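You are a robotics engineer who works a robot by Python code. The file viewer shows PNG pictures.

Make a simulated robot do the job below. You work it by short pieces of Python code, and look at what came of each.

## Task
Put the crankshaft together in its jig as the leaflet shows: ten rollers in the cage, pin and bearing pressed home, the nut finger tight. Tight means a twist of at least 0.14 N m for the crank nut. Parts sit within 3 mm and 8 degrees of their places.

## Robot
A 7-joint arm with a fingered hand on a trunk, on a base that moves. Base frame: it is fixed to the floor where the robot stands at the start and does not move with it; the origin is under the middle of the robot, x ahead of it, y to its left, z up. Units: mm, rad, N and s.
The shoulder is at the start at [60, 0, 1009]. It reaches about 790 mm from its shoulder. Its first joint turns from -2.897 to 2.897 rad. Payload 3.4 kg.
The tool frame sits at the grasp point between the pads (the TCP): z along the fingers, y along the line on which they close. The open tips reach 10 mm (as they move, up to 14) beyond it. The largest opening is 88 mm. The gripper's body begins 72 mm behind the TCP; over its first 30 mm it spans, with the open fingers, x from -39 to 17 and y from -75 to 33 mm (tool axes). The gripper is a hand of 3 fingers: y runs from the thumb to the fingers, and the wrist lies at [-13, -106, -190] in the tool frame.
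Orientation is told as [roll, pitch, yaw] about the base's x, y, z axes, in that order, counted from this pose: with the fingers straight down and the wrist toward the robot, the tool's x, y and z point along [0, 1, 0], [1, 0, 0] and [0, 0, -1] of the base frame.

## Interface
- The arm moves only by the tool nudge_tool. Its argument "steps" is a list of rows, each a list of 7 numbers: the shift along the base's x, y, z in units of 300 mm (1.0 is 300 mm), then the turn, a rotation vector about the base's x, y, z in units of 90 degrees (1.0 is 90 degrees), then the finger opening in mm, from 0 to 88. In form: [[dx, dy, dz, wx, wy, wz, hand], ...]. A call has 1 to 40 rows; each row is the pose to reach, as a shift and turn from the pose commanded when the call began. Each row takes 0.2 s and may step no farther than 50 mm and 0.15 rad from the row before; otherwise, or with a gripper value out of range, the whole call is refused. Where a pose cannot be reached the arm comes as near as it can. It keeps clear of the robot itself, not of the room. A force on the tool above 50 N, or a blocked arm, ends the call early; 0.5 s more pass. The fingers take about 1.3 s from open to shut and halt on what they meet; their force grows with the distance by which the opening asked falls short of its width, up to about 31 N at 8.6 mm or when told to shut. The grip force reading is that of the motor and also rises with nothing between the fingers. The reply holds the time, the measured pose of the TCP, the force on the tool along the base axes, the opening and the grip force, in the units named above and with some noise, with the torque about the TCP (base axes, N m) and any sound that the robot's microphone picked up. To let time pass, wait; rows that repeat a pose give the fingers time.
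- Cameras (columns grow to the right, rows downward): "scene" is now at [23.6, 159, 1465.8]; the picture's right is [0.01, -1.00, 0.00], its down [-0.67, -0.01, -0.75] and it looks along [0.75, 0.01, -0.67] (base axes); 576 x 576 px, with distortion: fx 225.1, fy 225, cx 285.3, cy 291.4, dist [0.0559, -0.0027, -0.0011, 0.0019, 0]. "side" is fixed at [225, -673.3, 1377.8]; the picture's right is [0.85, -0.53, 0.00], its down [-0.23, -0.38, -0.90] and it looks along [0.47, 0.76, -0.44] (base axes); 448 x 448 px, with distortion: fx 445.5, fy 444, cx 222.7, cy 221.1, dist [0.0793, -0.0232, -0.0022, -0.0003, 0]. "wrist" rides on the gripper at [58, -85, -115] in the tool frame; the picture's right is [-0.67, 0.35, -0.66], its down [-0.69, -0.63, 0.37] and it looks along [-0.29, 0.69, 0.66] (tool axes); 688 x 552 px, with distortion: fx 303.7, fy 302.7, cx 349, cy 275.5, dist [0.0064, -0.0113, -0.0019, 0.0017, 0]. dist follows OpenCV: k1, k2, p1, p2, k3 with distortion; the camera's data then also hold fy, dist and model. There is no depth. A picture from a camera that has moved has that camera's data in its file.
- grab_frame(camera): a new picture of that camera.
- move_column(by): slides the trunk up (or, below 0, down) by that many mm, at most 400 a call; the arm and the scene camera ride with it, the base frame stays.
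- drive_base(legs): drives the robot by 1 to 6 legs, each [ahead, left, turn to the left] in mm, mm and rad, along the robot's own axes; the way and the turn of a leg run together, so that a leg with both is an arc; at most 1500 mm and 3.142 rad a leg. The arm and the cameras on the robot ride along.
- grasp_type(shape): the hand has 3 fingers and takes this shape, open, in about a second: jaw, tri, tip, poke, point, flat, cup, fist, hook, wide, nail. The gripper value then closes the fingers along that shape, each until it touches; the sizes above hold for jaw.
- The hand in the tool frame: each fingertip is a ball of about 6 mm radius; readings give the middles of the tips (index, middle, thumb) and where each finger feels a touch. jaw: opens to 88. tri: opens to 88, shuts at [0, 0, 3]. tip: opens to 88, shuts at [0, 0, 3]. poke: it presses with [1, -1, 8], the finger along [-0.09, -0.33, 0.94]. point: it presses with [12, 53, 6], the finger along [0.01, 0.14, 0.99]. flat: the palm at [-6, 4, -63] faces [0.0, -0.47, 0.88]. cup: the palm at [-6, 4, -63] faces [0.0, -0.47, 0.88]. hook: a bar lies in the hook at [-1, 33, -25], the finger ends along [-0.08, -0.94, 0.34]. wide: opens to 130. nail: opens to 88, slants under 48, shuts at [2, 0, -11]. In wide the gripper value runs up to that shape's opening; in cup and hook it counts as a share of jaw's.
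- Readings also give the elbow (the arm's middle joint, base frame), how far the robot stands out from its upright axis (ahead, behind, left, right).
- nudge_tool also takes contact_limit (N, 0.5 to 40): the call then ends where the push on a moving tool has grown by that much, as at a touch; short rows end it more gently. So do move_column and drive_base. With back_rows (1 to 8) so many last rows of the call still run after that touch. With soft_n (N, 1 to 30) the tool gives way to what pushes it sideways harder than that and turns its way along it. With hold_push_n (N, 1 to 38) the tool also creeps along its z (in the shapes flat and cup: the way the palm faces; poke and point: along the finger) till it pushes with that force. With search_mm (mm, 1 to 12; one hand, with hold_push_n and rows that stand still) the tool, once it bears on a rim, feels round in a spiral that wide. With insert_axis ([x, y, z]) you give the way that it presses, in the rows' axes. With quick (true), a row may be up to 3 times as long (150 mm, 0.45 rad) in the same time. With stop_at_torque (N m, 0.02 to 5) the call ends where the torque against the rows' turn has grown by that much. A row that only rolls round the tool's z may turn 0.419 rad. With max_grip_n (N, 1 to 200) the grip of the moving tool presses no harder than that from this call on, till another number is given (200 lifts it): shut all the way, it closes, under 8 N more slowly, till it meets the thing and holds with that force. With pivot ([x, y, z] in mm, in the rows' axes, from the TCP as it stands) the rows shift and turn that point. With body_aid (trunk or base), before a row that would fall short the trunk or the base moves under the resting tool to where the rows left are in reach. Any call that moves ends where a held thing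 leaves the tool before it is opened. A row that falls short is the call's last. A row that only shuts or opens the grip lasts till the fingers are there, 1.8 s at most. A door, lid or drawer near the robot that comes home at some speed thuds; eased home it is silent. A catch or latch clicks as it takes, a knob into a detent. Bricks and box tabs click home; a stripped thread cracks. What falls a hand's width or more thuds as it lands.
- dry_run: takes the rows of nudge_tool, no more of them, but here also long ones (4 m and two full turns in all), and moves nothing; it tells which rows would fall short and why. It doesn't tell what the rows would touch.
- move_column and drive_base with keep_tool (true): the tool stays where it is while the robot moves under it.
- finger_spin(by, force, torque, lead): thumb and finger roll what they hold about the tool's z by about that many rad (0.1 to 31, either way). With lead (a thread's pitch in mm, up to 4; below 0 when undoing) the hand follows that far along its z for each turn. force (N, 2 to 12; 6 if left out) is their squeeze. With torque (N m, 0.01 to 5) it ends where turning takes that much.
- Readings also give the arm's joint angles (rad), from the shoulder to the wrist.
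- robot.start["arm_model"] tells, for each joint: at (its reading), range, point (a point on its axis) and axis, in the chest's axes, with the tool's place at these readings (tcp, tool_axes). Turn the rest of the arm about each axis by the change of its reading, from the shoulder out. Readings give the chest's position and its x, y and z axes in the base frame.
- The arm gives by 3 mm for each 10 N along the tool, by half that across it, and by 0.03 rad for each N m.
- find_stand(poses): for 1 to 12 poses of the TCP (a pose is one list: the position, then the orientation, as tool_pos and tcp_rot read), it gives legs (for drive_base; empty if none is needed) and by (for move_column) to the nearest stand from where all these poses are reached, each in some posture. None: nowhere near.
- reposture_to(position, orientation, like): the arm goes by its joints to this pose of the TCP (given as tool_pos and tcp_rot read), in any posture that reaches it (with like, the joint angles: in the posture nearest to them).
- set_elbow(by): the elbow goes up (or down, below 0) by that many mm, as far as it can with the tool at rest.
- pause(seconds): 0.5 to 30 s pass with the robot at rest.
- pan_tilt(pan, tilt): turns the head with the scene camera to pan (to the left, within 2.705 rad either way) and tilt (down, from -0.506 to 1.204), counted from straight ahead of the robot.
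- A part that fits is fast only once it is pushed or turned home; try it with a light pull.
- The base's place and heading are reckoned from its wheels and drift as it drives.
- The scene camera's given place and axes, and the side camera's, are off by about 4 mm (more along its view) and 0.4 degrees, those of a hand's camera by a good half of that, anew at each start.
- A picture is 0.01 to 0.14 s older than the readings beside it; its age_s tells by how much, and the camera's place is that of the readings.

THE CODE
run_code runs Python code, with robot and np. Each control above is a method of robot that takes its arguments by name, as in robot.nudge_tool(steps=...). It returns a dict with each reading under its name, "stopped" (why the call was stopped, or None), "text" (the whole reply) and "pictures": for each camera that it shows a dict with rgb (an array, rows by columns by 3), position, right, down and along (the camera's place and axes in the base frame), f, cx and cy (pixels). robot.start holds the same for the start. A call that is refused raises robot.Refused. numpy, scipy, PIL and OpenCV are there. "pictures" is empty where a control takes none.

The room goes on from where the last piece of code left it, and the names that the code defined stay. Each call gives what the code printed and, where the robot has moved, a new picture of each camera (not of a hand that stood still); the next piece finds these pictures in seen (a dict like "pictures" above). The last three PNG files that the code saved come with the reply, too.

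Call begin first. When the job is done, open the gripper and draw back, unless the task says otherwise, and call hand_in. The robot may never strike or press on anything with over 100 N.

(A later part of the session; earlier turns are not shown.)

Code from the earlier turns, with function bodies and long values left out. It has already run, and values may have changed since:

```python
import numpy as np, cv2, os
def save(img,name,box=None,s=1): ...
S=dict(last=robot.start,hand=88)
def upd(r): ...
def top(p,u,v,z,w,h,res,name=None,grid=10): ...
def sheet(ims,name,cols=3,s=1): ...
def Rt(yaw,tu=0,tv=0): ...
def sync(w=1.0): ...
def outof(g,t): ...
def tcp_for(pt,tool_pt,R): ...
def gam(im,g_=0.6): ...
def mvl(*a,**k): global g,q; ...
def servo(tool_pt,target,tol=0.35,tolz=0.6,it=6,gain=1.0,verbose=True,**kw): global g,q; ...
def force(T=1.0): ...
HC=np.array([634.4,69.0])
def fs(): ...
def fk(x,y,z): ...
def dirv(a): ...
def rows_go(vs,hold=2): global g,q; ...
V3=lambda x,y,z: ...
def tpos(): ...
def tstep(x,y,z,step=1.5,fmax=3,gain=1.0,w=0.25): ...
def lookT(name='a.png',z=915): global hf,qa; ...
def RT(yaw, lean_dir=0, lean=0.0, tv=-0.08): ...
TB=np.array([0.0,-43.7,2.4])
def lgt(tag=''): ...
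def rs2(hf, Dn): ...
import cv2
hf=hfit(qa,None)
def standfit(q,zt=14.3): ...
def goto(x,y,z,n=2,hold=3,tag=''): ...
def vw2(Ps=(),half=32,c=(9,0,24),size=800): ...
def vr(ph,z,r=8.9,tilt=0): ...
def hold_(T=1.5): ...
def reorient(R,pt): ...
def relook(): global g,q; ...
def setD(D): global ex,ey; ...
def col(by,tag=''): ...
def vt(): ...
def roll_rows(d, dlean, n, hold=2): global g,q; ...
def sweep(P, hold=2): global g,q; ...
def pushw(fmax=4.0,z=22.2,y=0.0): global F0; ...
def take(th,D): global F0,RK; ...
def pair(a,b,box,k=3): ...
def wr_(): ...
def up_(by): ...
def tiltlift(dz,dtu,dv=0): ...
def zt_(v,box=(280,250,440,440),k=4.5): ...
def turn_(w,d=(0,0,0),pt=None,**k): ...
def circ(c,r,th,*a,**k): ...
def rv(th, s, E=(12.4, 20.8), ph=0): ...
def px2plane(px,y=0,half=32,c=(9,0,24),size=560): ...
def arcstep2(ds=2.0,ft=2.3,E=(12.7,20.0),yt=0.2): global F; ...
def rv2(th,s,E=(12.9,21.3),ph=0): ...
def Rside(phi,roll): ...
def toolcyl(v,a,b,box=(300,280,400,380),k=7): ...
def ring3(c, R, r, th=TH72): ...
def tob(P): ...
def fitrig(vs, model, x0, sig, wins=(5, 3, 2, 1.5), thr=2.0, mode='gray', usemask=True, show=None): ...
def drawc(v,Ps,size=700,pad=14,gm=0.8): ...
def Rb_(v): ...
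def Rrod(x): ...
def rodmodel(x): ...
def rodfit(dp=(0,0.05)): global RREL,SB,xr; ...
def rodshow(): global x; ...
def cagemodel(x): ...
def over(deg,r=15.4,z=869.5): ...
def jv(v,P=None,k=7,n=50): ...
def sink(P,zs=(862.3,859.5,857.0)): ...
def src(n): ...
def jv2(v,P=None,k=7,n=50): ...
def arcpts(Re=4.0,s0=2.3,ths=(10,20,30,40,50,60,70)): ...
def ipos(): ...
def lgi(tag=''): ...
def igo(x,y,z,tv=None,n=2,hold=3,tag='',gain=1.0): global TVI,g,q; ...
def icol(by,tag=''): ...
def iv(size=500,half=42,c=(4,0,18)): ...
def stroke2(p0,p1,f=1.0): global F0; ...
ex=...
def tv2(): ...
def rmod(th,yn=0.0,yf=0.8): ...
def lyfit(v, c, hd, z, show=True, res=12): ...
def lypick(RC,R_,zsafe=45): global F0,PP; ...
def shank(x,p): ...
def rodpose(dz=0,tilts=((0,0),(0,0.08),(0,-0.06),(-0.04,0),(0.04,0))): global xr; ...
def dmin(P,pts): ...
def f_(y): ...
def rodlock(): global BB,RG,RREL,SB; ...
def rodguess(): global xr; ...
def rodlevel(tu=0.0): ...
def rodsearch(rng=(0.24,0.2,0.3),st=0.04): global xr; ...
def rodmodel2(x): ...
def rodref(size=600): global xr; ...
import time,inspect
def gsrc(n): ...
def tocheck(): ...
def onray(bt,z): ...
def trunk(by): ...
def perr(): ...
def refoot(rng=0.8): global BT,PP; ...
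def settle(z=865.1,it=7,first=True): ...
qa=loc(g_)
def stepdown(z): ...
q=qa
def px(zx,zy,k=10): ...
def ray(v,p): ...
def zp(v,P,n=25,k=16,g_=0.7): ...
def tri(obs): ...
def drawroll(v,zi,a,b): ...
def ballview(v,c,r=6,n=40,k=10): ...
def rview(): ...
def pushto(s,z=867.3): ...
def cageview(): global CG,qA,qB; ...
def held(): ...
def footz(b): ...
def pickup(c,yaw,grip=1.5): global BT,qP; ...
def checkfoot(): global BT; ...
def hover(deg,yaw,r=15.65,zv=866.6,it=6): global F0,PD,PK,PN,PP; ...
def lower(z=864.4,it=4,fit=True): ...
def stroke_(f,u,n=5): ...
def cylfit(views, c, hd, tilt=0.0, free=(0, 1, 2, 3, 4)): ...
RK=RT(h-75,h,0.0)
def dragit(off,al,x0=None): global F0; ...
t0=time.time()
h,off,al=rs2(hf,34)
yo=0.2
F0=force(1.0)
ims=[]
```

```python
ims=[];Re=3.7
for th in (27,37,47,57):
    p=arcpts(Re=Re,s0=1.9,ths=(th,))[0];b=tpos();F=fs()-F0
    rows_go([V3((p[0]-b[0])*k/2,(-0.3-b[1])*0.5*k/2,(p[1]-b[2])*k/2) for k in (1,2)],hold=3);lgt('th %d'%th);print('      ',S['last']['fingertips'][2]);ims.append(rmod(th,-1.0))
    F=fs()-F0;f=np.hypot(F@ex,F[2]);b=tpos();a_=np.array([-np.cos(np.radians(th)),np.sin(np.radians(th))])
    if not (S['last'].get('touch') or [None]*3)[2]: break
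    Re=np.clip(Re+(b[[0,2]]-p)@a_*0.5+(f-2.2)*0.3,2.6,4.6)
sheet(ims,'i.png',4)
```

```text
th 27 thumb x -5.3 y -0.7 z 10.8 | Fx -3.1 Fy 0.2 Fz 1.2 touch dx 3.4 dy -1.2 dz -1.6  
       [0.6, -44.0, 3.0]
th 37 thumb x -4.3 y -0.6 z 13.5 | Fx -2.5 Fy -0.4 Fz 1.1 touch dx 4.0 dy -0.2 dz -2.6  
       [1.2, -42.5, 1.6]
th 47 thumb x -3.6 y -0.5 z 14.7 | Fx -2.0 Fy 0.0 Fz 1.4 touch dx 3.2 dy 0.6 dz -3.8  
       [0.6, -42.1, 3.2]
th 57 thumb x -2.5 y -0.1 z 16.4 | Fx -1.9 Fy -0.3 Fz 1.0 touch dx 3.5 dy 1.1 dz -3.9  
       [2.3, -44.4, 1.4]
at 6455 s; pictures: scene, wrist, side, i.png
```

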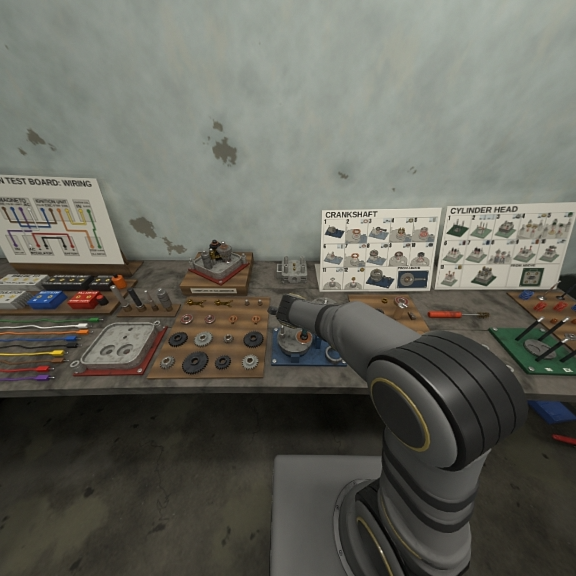

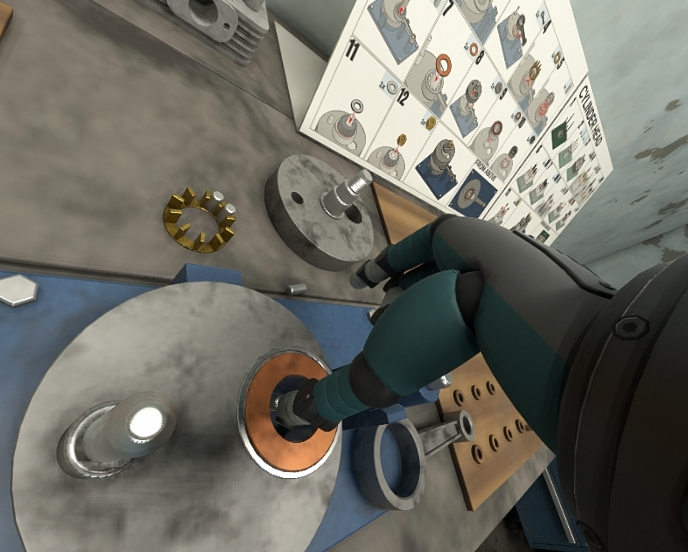

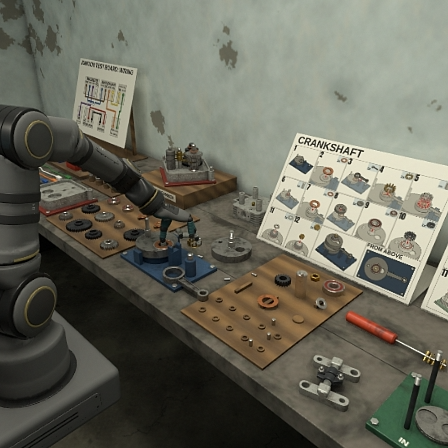

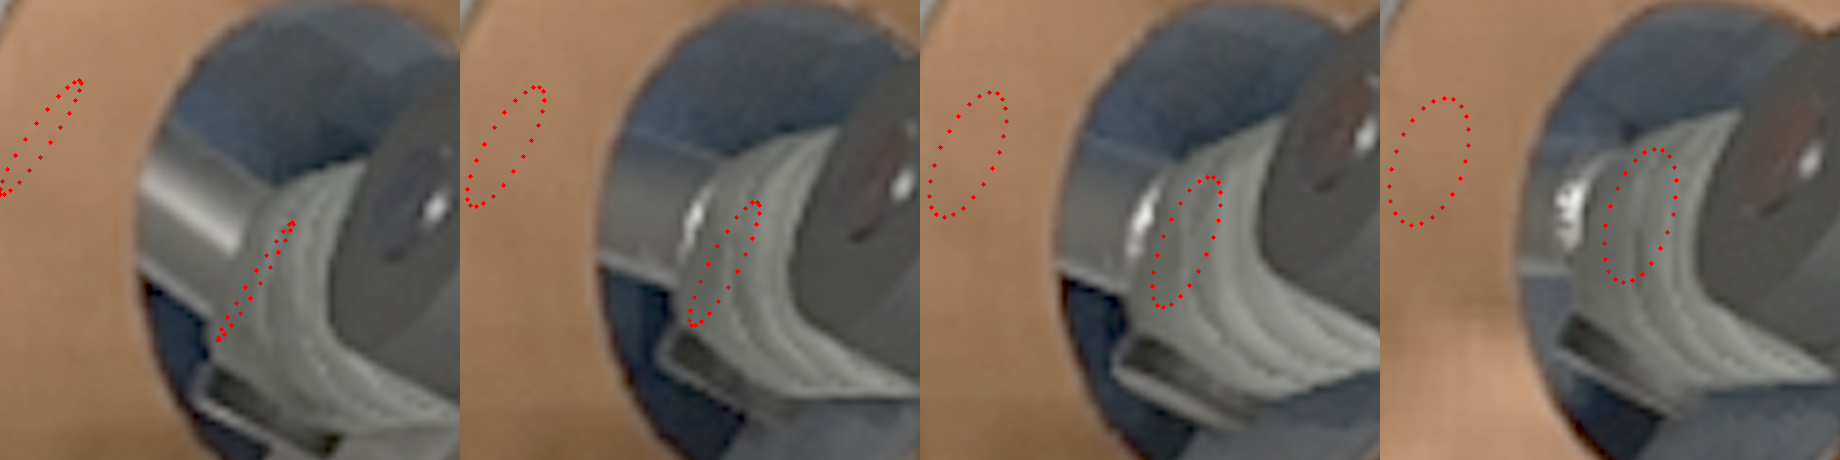

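```python
ims=[]
for (x,z),th in (((-0.9,16.9),65),((0.8,17.5),74)):
    b=tpos();rows_go([V3((x-b[0])*k/2,(-0.2-b[1])*0.5*k/2,(z-b[2])*k/2) for k in (1,2)],hold=3);lgt('th %d'%th);ims.append(rmod(th,0))
b=tpos();rows_go([V3(x-b[0],0,z-b[2]) for x,z in ((2.0,18.0),(3.0,18.6),(3.6,19.6),(3.7,21),(3.5,23))],hold=2);lgt('fin');ims.append(rmod(90,0.8))
rows_go([V3(-1,0,3),V3(-3,0,10)],hold=1);im=lookT(None);c=standfit(qa);ims.append(cv2.resize(im,(460,460)))
sheet(ims,'i.png',4); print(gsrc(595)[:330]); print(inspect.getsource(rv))
```

```text
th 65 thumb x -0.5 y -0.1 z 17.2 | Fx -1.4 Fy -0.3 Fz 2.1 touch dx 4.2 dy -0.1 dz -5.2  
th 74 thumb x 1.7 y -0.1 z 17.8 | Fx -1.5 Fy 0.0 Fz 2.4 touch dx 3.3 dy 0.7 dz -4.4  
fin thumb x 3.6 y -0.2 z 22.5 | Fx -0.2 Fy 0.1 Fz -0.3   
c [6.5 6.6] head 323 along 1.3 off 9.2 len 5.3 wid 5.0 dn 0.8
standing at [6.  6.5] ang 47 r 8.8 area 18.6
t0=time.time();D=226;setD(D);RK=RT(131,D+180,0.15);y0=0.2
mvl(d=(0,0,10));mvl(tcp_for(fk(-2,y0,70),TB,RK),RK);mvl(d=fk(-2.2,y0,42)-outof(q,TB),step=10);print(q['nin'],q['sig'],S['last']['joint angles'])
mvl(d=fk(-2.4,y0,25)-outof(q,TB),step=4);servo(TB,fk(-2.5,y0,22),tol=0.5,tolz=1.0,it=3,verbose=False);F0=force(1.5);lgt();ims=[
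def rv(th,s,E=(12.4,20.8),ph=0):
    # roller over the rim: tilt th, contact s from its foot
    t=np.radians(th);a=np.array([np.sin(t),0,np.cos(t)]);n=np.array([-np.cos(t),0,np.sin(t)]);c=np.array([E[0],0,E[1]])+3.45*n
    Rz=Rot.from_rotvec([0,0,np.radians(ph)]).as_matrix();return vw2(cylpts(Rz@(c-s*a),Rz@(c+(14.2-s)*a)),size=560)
at 6463 s; pictures: scene, wrist, side, i.png
```

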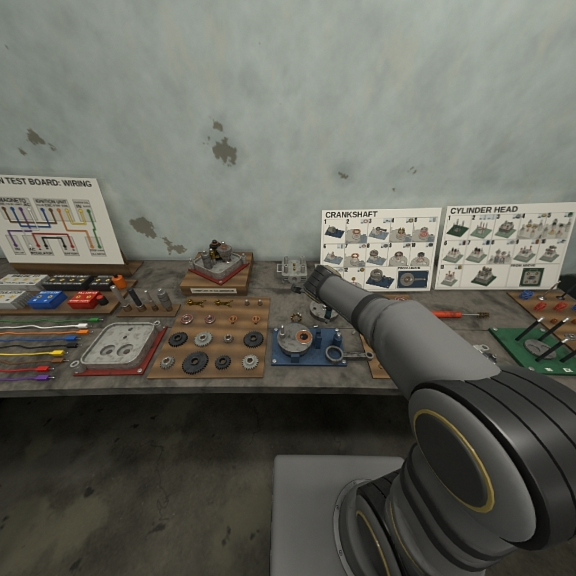

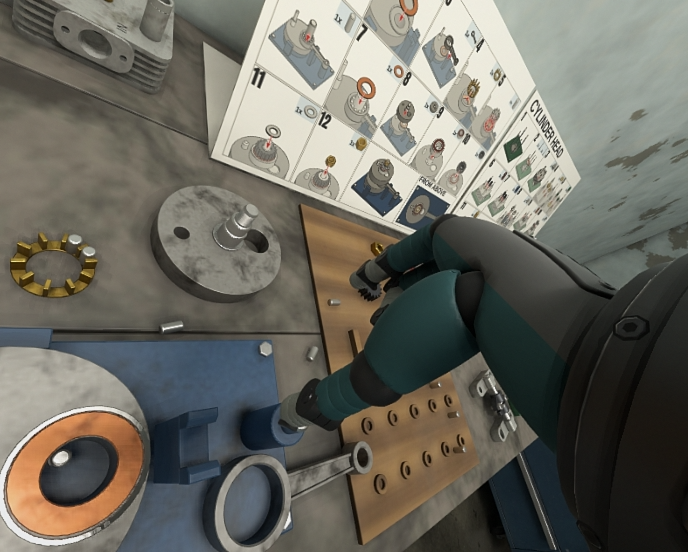

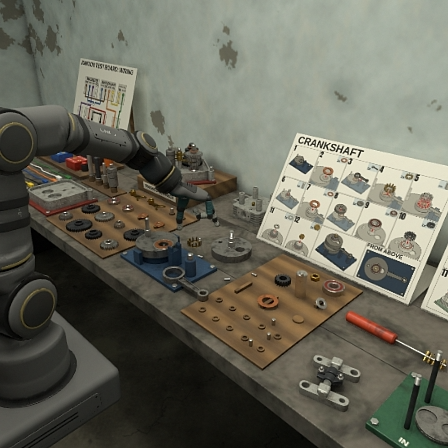

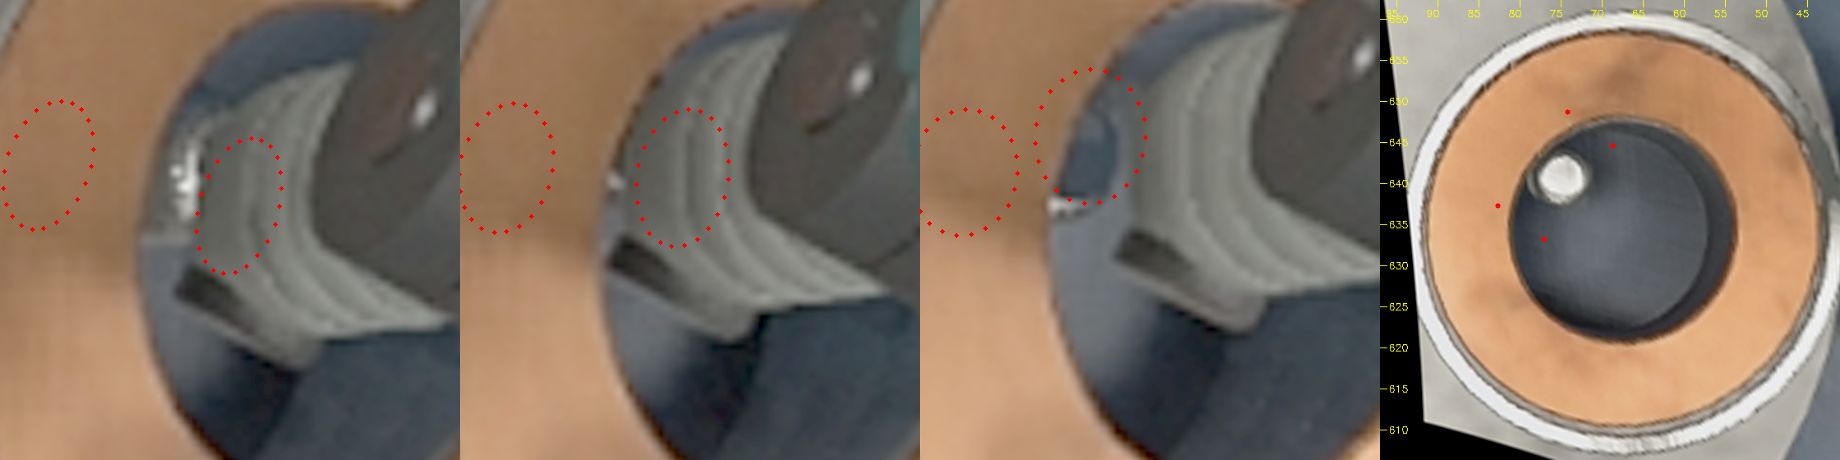

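```python
t0=time.time();D=47;setD(D);RK=RT(D-95,D+180,0.15);y0=0.2
mvl(d=(0,0,10));mvl(tcp_for(fk(-2,y0,70),TB,RK),RK);mvl(d=fk(-2.2,y0,42)-outof(q,TB),step=10);print(q['nin'],q['sig'],S['last']['joint angles'])
mvl(d=fk(-2.4,y0,25)-outof(q,TB),step=4);servo(TB,fk(-2.5,y0,22),tol=0.5,tolz=1.0,it=3,verbose=False);F0=force(1.5);lgt();ims=[vr(0,14.2,r=8.8)]
for z in (13,6.6): col(z-tpos()[2])
goto(-0.3,y0,6.4,tag='touch');ims.append(vr(0,14.2))
goto(1.0,0.2,6.3,n=3,hold=3,tag='roll');F=hold_(0.8);relook();ims.append(vr(0,14.2));sheet(ims,'i.png',cols=3);print(S['last']['fingertips'],time.time()-t0)
```

```text
392 0.08295827284289242 [-0.393, 0.047, 0.028, 2.1, -0.911, 0.85, 1.894]
 thumb x -2.3 y 0.1 z 21.4 | Fx 0.0 Fy 0.0 Fz 0.0   
 thumb x -2.5 y -0.6 z 13.7 | Fx 0.6 Fy 0.7 Fz 0.4   
 thumb x -2.7 y -1.1 z 8.9 | Fx 1.6 Fy -2.7 Fz 5.4  [None, [-12.1, -0.5, -22.6]] 
touch thumb x 0.1 y -0.2 z 5.7 | Fx 1.8 Fy -2.8 Fz 6.3 touch dx -5.1 dy 4.4 dz -6.8 [None, [-11.4, -2.4, -27.7]] 
roll thumb x -0.0 y 0.3 z 5.5 | Fx 0.6 Fy -3.4 Fz 3.7 touch dx -0.6 dy 2.1 dz -3.9 [None, [-11.7, -0.9, -26.5]] 
held ang 103 thumb x -0.0 y 0.3 z 5.5 | Fx 0.9 Fy -4.0 Fz 3.0 touch dx 2.1 dy 1.8 dz -2.5 [None, [-12.5, -2.1, -27.4]] 
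[[0.2, 41.7, 2.9], [-7.6, -3.9, -39.0], [-0.4, -43.9, 0.9]] 19.923376083374023
at 6475 s; pictures: scene, wrist, side, i.png
```

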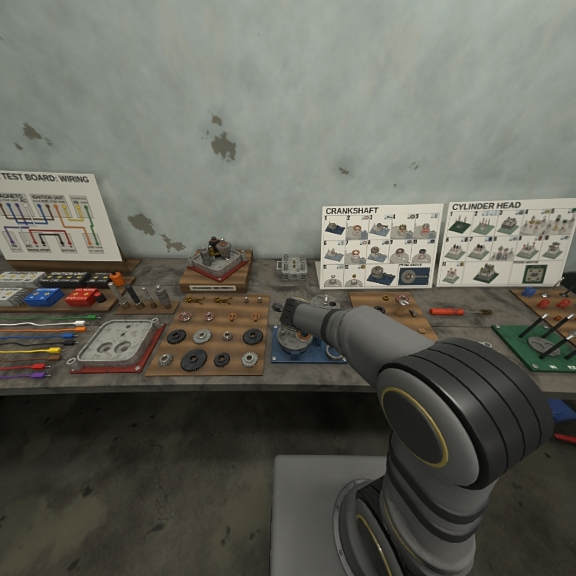

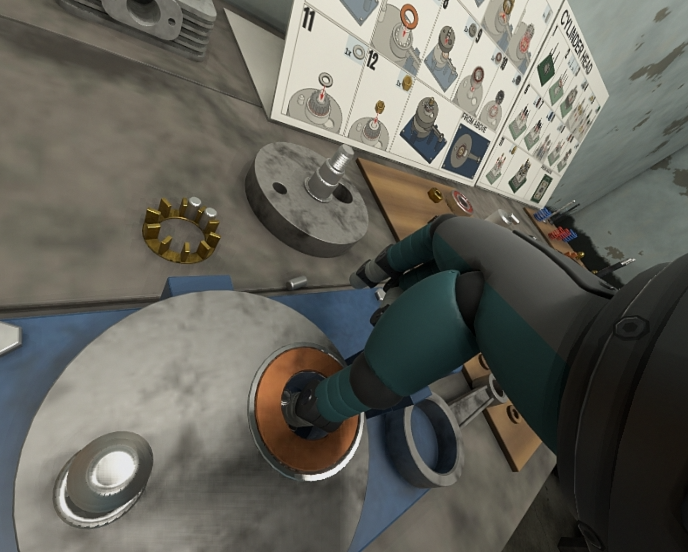

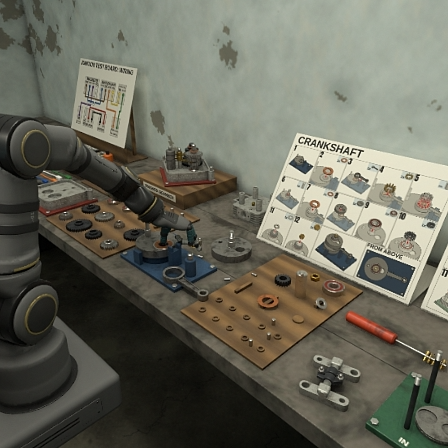

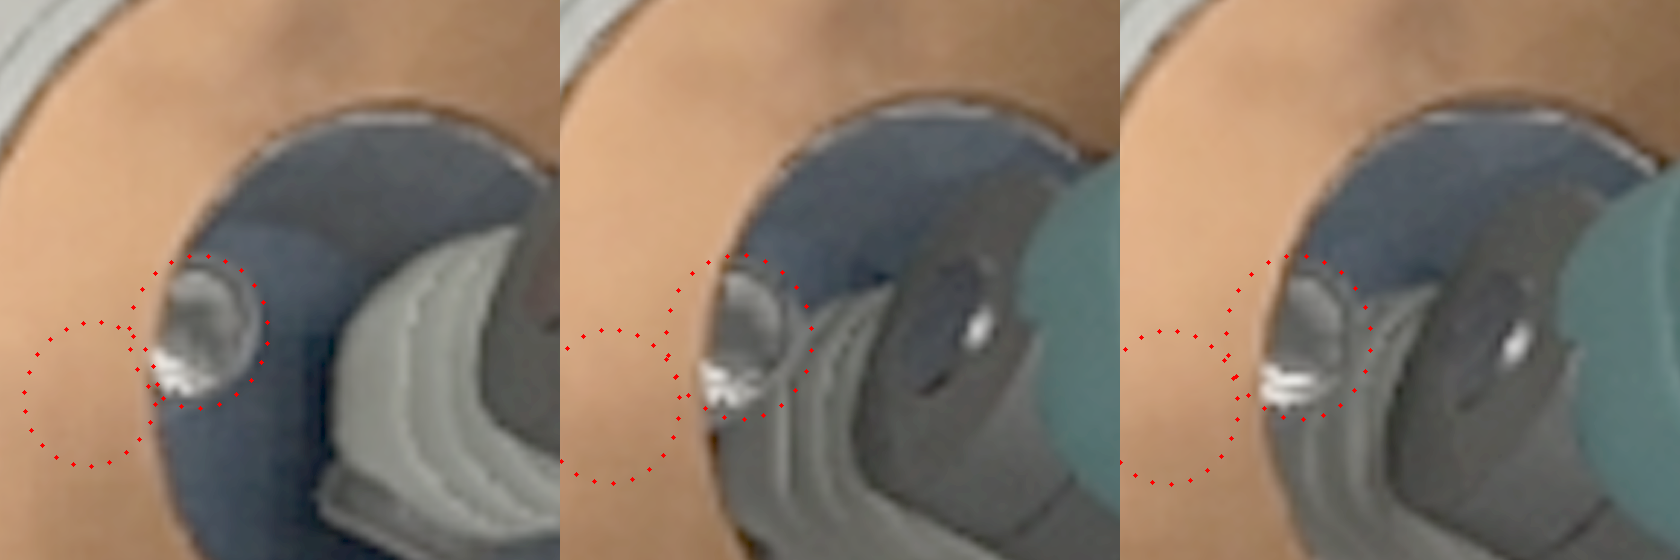

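```python
goto(-2.0,0,7.0,n=2,hold=1);goto(-2.3,0,14,n=2,hold=1)
RK=RT(D-80,D+180,0.15);mvl(tcp_for(fk(-2.4,y0,15),TB,RK),RK,step=3,astep=0.04);servo(TB,fk(-2.4,y0,14),tol=0.5,tolz=1.0,it=3,verbose=False);F0=force(1.2);lgt()
col(6.8-tpos()[2]);goto(-0.5,y0,6.4,tag='touch');ims=[vr(0,14.2)]
goto(0.7,0.2,6.3,n=3,hold=3,tag='roll');F=hold_(0.8);relook();ims.append(vr(0,14.2))
for k in range(3):
    if -(F@ex)>=1.5: break
    rows_go([V3(0.35,(0.2-tpos()[1])*0.3,0.05),V3(0.7,(0.2-tpos()[1])*0.6,0.1)],hold=3);F=hold_(0.8);relook();lgt()
ims.append(vr(0,14.2));sheet(ims,'i.png',cols=3);print(S['last']['fingertips'])
```

```text
thumb x -0.1 y 0.3 z 5.9 | Fx 4.9 Fy -3.5 Fz 1.7 touch dx 2.1 dy 0.3 dz -3.6 [None, [-12.1, -1.1, -26.2]] 
 thumb x -4.3 y 0.8 z 13.7 | Fx 0.9 Fy 0.0 Fz 1.1   
 thumb x -2.4 y -0.0 z 14.7 | Fx 0.0 Fy 0.0 Fz 0.0   
 thumb x -2.0 y 0.1 z 7.5 | Fx 0.3 Fy -1.2 Fz 0.3   
touch thumb x -0.5 y 0.5 z 6.1 | Fx -0.3 Fy -0.4 Fz 0.9 touch dx -3.0 dy 2.3 dz -6.4  
roll thumb x 0.3 y -0.2 z 6.3 | Fx -1.0 Fy 0.1 Fz -0.3 touch dx 6.2 dy 1.0 dz 0.0  
held ang -21 thumb x 0.3 y -0.2 z 6.3 | Fx -0.8 Fy 0.3 Fz 0.1 touch dx 4.9 dy 0.5 dz -0.6  
held ang -6 thumb x 0.6 y -0.2 z 6.2 | Fx -1.4 Fy 0.1 Fz -0.8 touch dx 5.0 dy 1.5 dz 0.4  
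 thumb x 0.6 y -0.3 z 5.9 | Fx -1.4 Fy 0.1 Fz -0.8 touch dx 5.0 dy 1.5 dz 0.4  
held ang -10 thumb x 0.8 y 0.3 z 6.6 | Fx -1.9 Fy 0.3 Fz -0.4 touch dx 4.8 dy 0.2 dz 0.5  
 thumb x 0.8 y 0.2 z 6.6 | Fx -1.9 Fy 0.3 Fz -0.4 touch dx 4.8 dy 0.2 dz 0.5  
[[0.2, 41.7, 2.9], [-8.0, -3.1, -39.2], [0.4, -43.3, 3.2]]
at 6488 s; pictures: scene, wrist, side, i.png
```

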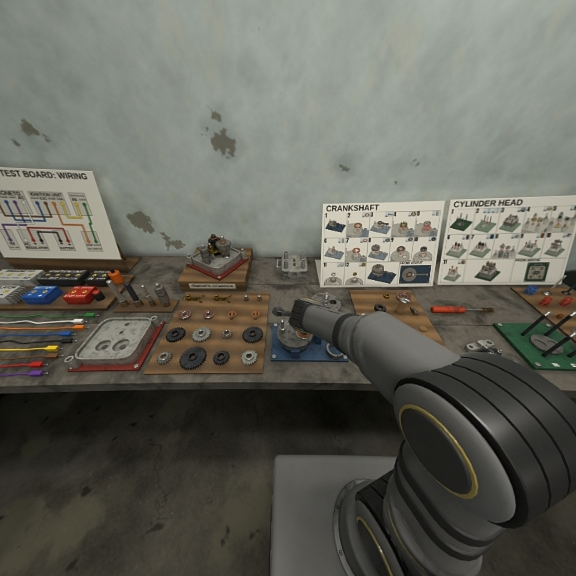

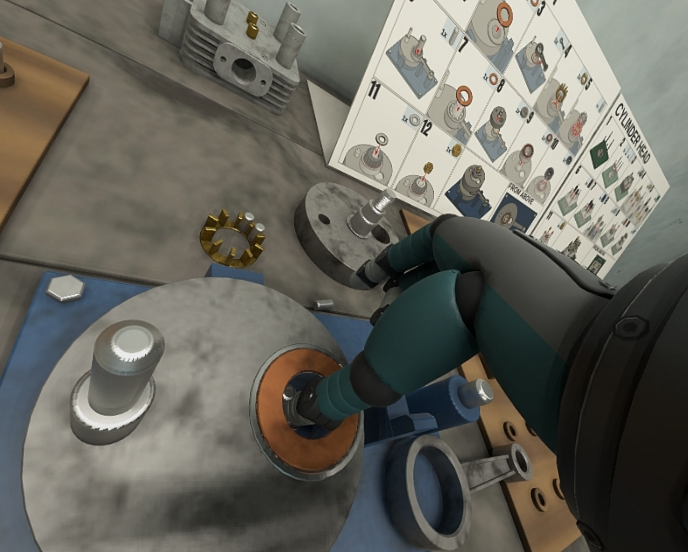

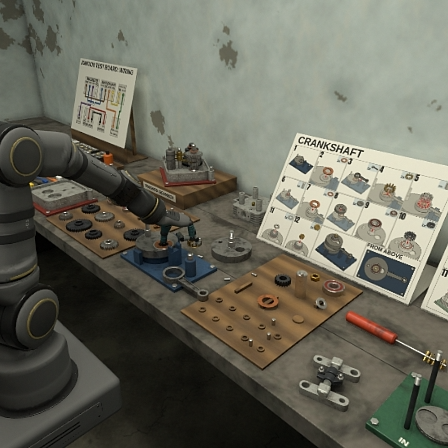

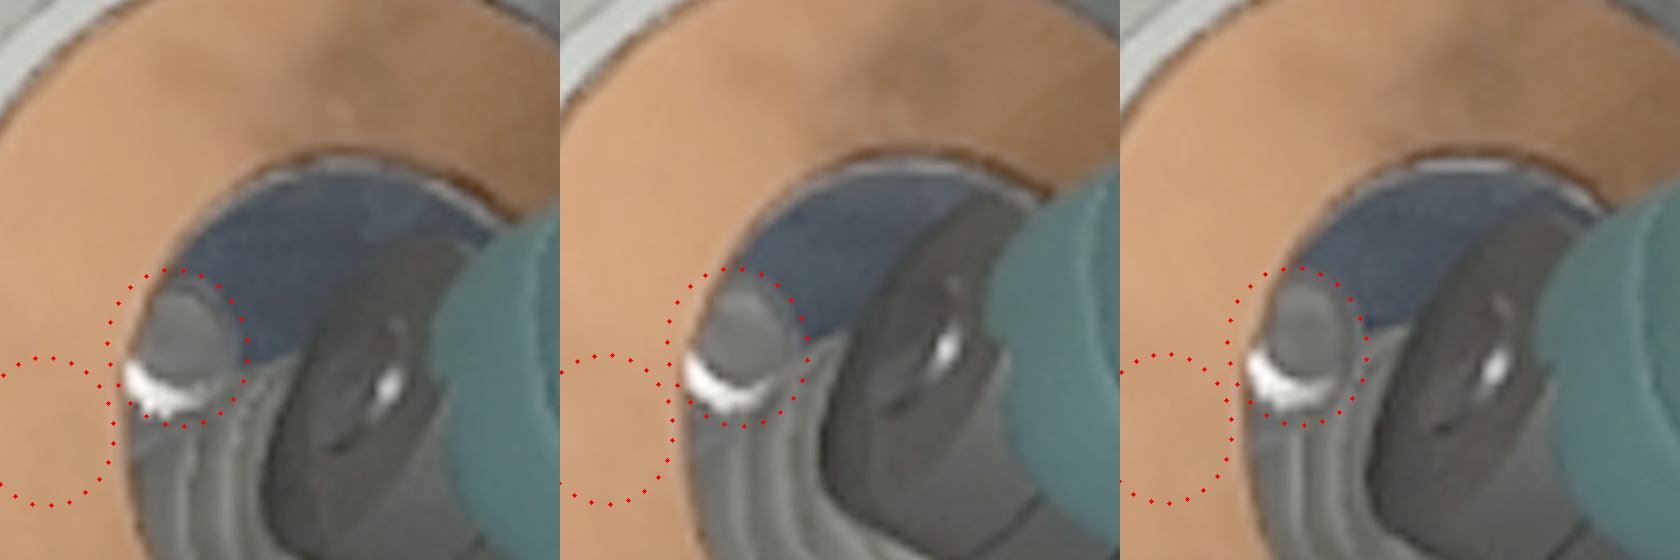

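```python
def tch(): return bool((S['last'].get('touch') or [None]*3)[2])
z0=tpos()[2];ims=[]
for by in (5.0,4.0):
    col(by);ims.append(vr(0,14.2+tpos()[2]-z0))
    if not tch(): break
if tch():
    for by in (3.4,3.0):
        col(by);ims.append(rv(0,20.8-(tpos()[2]-z0)))
        if not tch() or tpos()[2]>20.3: break
F=hold_(0.5);relook();ims.append(vw2((),half=36,c=(10,0,25),size=560));sheet(ims,'i.png',cols=3)
```

```text
thumb x 1.0 y -0.1 z 11.4 | Fx -2.6 Fy -0.1 Fz 0.0 touch dx 5.7 dy 0.3 dz 0.1  
 thumb x 0.8 y 0.2 z 15.1 | Fx -1.7 Fy 0.0 Fz -0.7 touch dx 5.2 dy 1.1 dz -1.2  
 thumb x 1.1 y 0.3 z 18.6 | Fx -2.1 Fy -0.2 Fz 0.2 touch dx 3.3 dy 0.7 dz -0.9  
 thumb x 1.5 y 0.3 z 21.8 | Fx -3.6 Fy 0.3 Fz 0.9 touch dx 4.4 dy 1.2 dz -1.7  
held ang 17 thumb x 1.5 y 0.3 z 21.8 | Fx -2.4 Fy -0.7 Fz 0.3 touch dx 3.8 dy 1.3 dz -0.8
at 6492 s; pictures: scene, wrist, side, i.png
```

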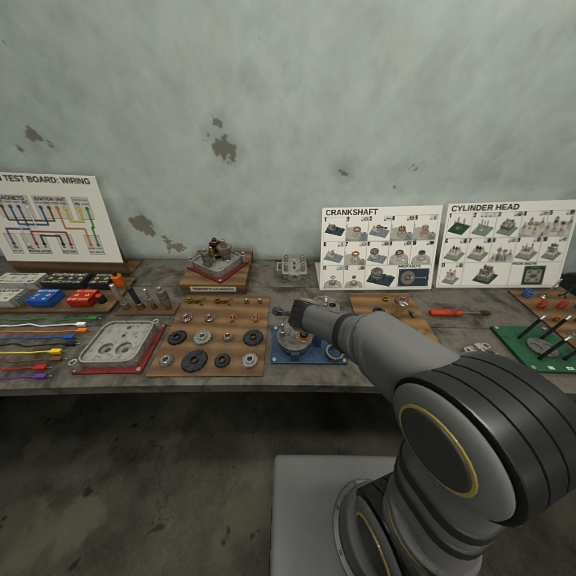

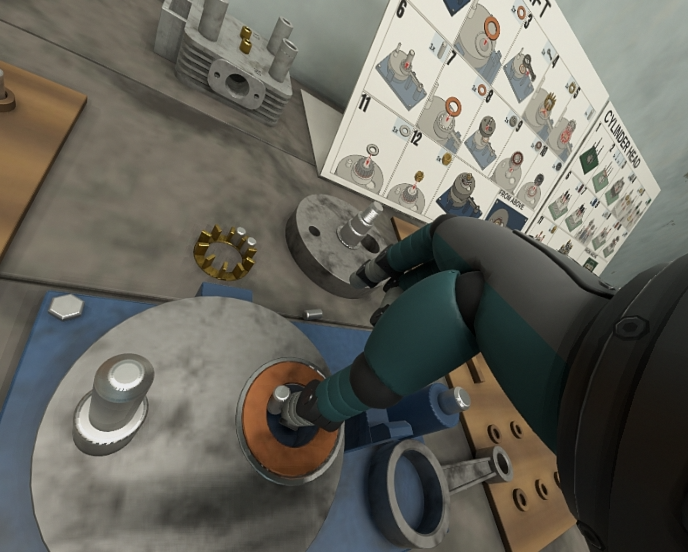

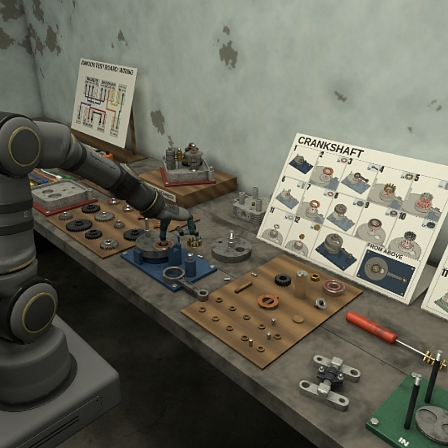

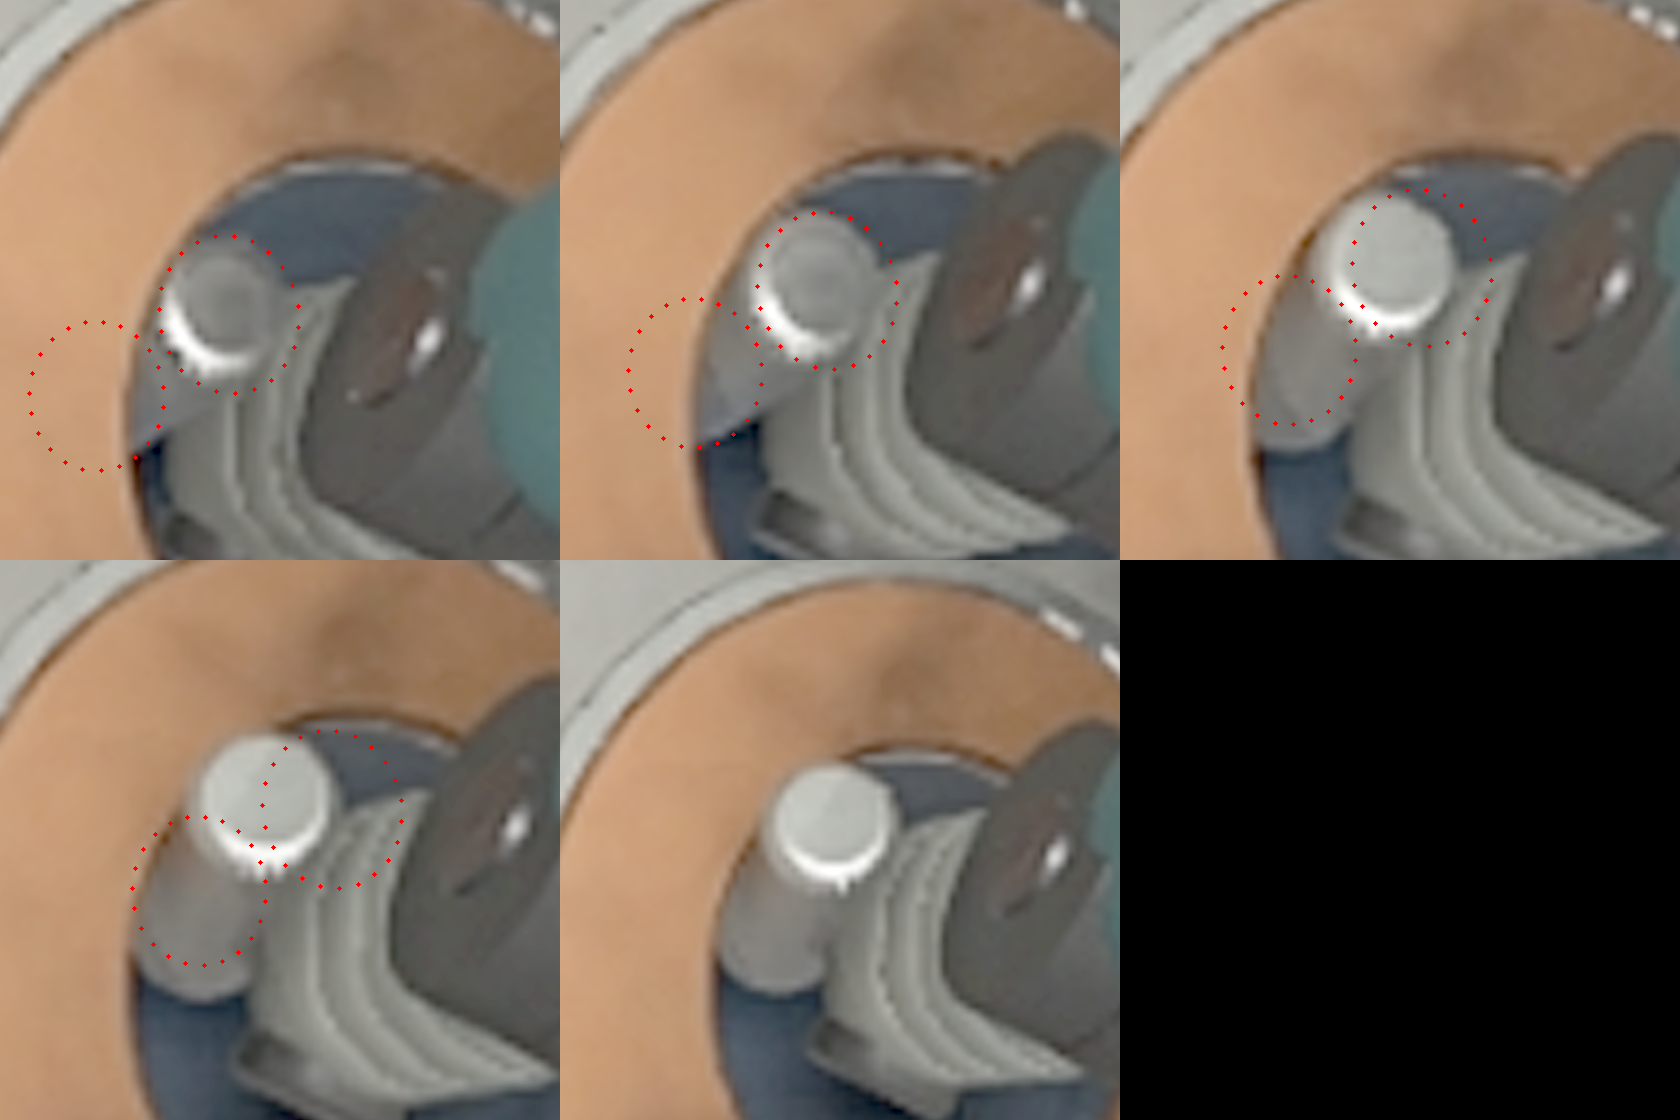

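```python
ims=[]
for k in range(5):
    al=arcstep2(ds=2.0,ft=2.2,E=(12.7,20.1),yt=0.4);ims.append(vw2((),half=36,c=(12,0,25),size=380))
    if np.hypot(F@ex,F[2])<0.7: break
sheet(ims,'i.png',cols=5)
```

```text
held ang 14 thumb x 1.4 y -0.4 z 23.7 | Fx -1.9 Fy -0.5 Fz 0.4 touch dx 5.4 dy 1.4 dz -1.7  
   alpha 18 rho 11.8 f 2.0 fdir 12
held ang 11 thumb x 2.4 y 0.2 z 26.0 | Fx -2.6 Fy -0.5 Fz 0.7 touch dx 4.7 dy -0.6 dz -2.5  
   alpha 29 rho 11.8 f 2.7 fdir 16
held ang 0 thumb x 3.2 y 0.4 z 28.2 | Fx -2.1 Fy -0.0 Fz 0.9 touch dx 4.8 dy 0.1 dz -3.9  
   alpha 39 rho 12.4 f 2.3 fdir 23
held ang 15 thumb x 4.7 y 0.7 z 29.6 | Fx -1.8 Fy -0.5 Fz 0.9 touch dx 3.8 dy 0.7 dz -4.6  
   alpha 50 rho 12.6 f 2.0 fdir 25
held ang -5 thumb x 5.9 y 0.3 z 30.8 | Fx -2.3 Fy 0.2 Fz 1.6 touch dx 2.9 dy -0.1 dz -5.5  
   alpha 59 rho 12.5 f 2.8 fdir 36
at 6502 s; pictures: scene, wrist, side, i.png
```

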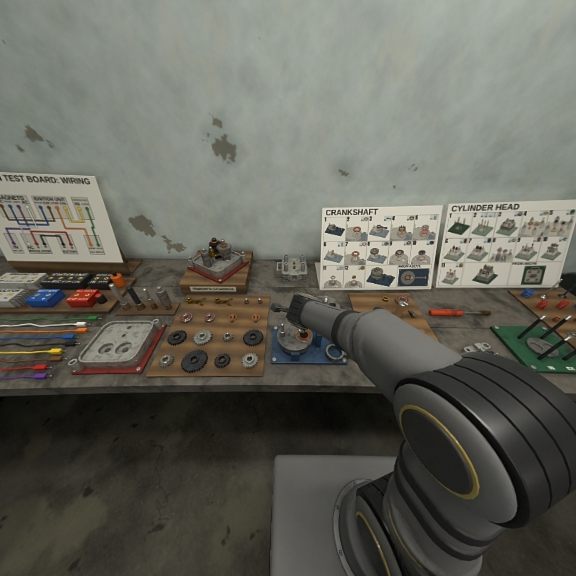

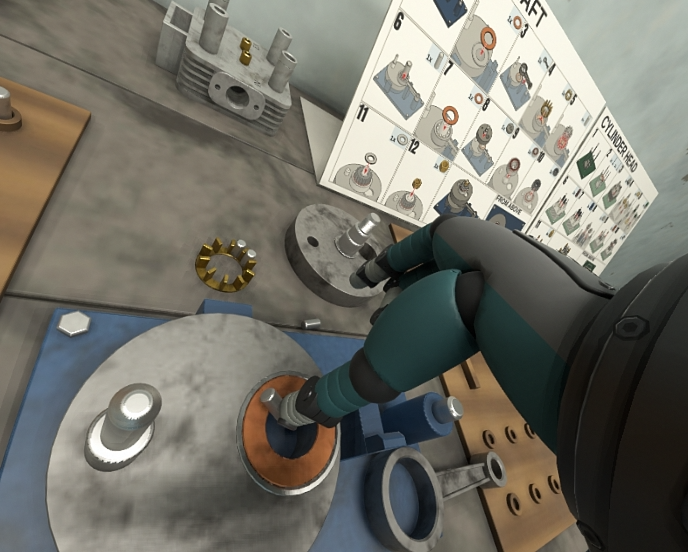

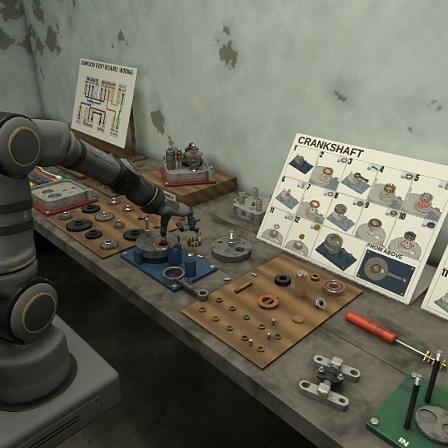

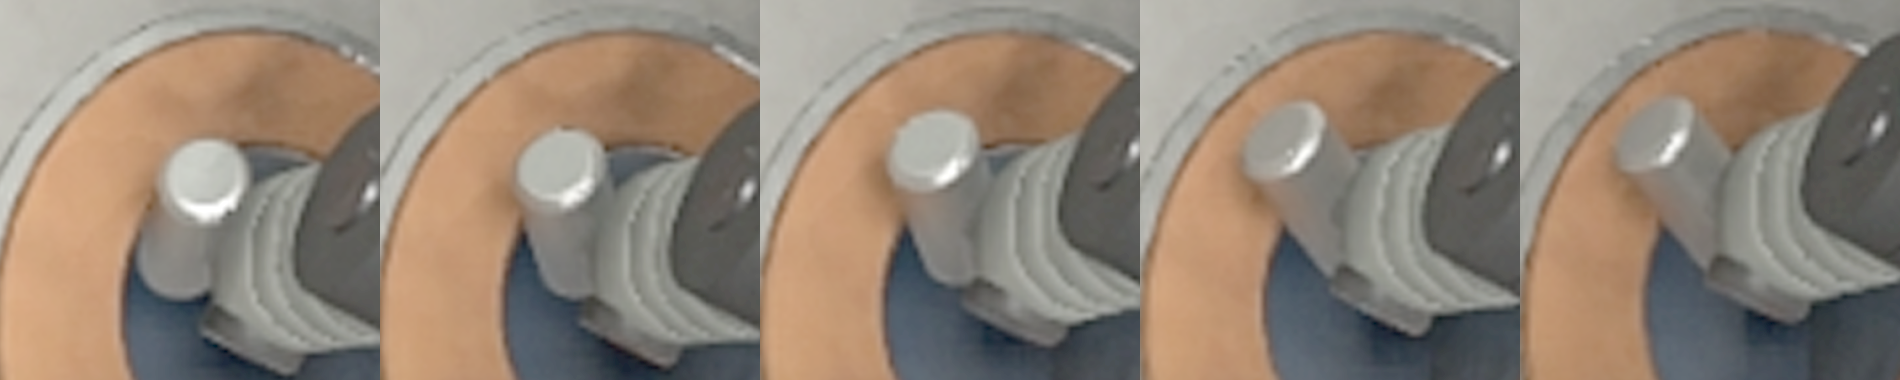

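```python
ims=[]
for k in range(3):
    al=arcstep2(ds=1.8,ft=1.7,E=(12.9,20.6),yt=0.2);ims.append(vw2((),half=36,c=(14,0,25),size=460))
    if np.hypot(F@ex,F[2])<0.6 or al>82: break
rows_go([V3(1.0,0,0.1),V3(2.0,0,0.2)],hold=2);lgt();ims.append(vw2((),half=36,c=(14,0,25),size=460))
sheet(ims,'i.png',cols=4)
```

```text
held ang 7 thumb x 7.7 y 0.3 z 31.5 | Fx -2.2 Fy -0.3 Fz 2.8 touch dx 1.8 dy 0.4 dz -4.6  
   alpha 65 rho 12.1 f 3.6 fdir 51
held ang -46 thumb x 9.6 y 0.6 z 32.4 | Fx -0.3 Fy 0.3 Fz 1.0 touch dx 3.7 dy -0.8 dz -5.1  
   alpha 75 rho 12.6 f 1.0 fdir 75
held ang -2 thumb x 11.7 y 0.6 z 32.5 | Fx -0.6 Fy 0.0 Fz 1.6 touch dx 1.7 dy -0.9 dz -5.8  
   alpha 85 rho 12.0 f 1.7 fdir 69
 thumb x 13.6 y 0.7 z 32.3 | Fx -0.7 Fy -0.4 Fz 1.7 touch dx 1.5 dy 1.7 dz -4.7
at 6509 s; pictures: scene, wrist, side, i.png
```

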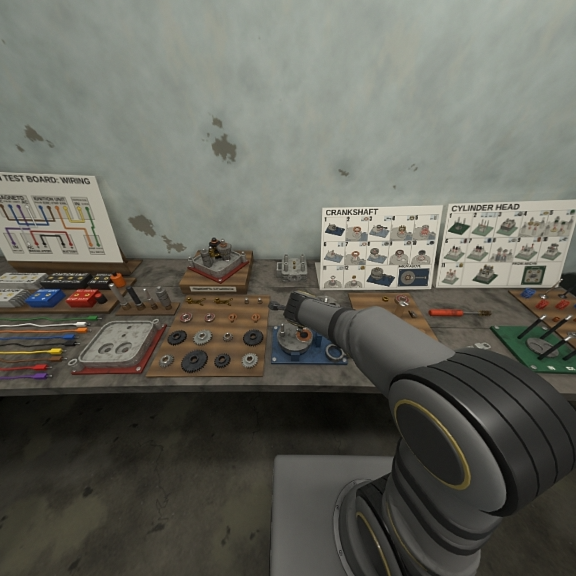

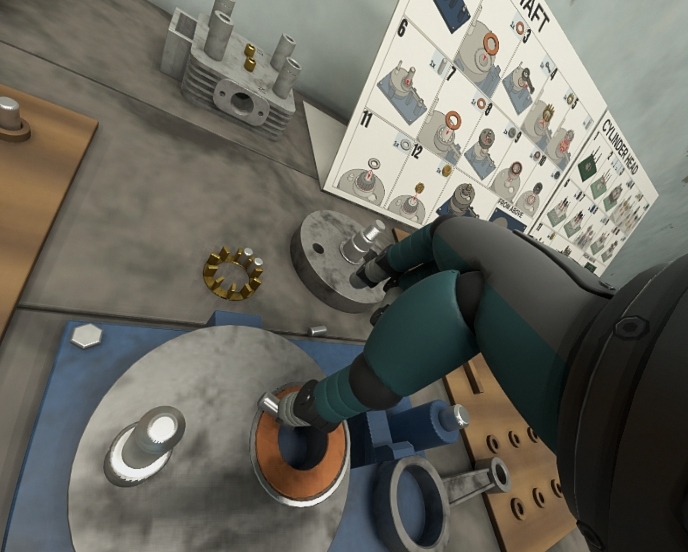

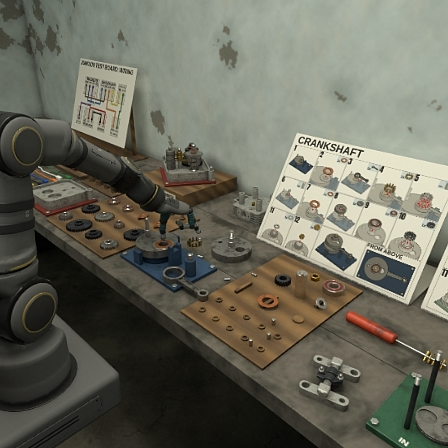

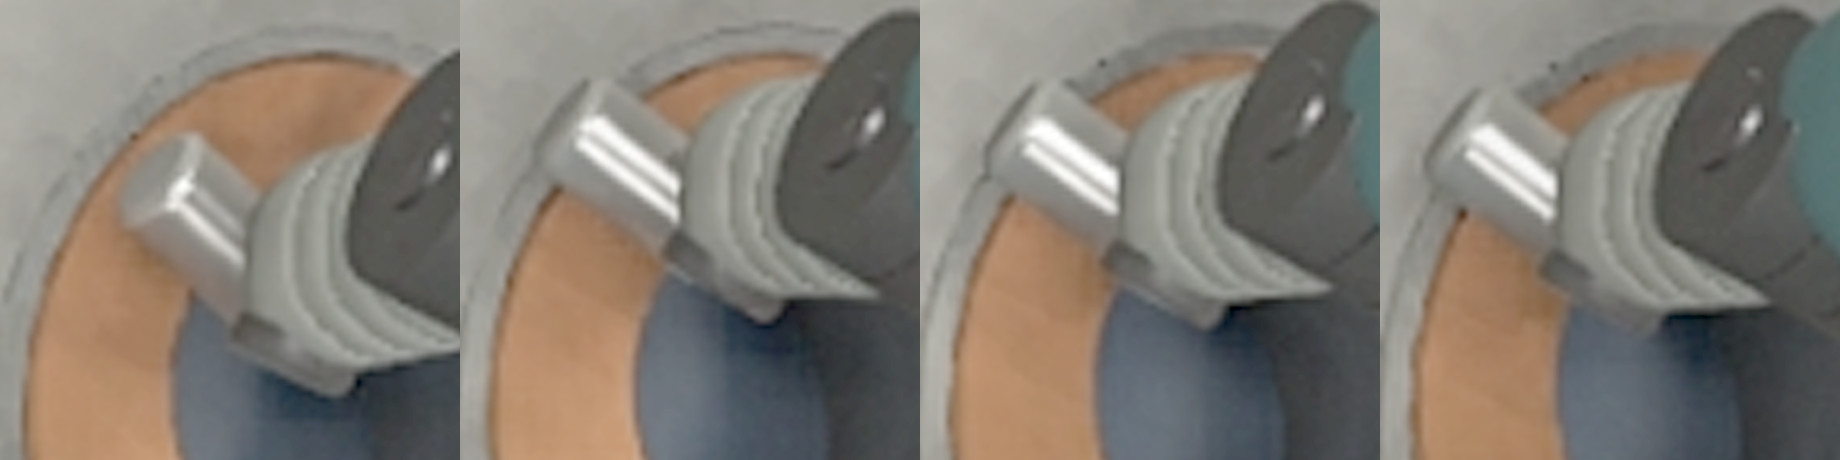

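```python
for by in (1.5,1.5,3.0): col(by)
mvl(d=(0,0,25),step=5,max_grip_n=20);lookT(None);q1=qa
r=upd(robot.grasp_type(shape='nail'));S['hand']=88;sync();mvl((705,15,915),Rt(0,0,0),hand=17,astep=0.14);qA=q
sheet([gam(top(q1,640,74,855.8,64,64,11,grid=5),0.85),gam(top(qA,640,74,852.3,64,64,11,grid=5),0.85)],'i.png',2); print(S['last']['chest position'])
xl,ims=cylfit([q1,qA],np.r_[HC+16*dirv(45)[:2],855.8],45,0);sheet(ims,'a.png',2);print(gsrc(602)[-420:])
```

```text
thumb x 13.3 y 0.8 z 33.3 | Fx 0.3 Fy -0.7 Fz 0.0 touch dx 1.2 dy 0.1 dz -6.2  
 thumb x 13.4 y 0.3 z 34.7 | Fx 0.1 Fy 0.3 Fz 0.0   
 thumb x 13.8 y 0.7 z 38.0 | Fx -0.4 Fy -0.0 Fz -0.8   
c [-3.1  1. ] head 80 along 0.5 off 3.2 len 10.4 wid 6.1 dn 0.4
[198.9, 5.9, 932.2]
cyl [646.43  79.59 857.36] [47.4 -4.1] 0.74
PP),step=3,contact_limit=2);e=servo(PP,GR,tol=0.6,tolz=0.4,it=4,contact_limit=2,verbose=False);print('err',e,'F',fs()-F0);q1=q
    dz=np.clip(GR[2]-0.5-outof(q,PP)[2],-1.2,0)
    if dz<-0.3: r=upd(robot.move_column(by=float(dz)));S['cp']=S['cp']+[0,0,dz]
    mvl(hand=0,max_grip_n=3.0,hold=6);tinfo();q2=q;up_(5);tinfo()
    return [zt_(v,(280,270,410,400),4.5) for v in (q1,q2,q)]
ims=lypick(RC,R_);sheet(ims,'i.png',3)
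at 6518 s; pictures: scene, wrist, side, i.png, a.png
```

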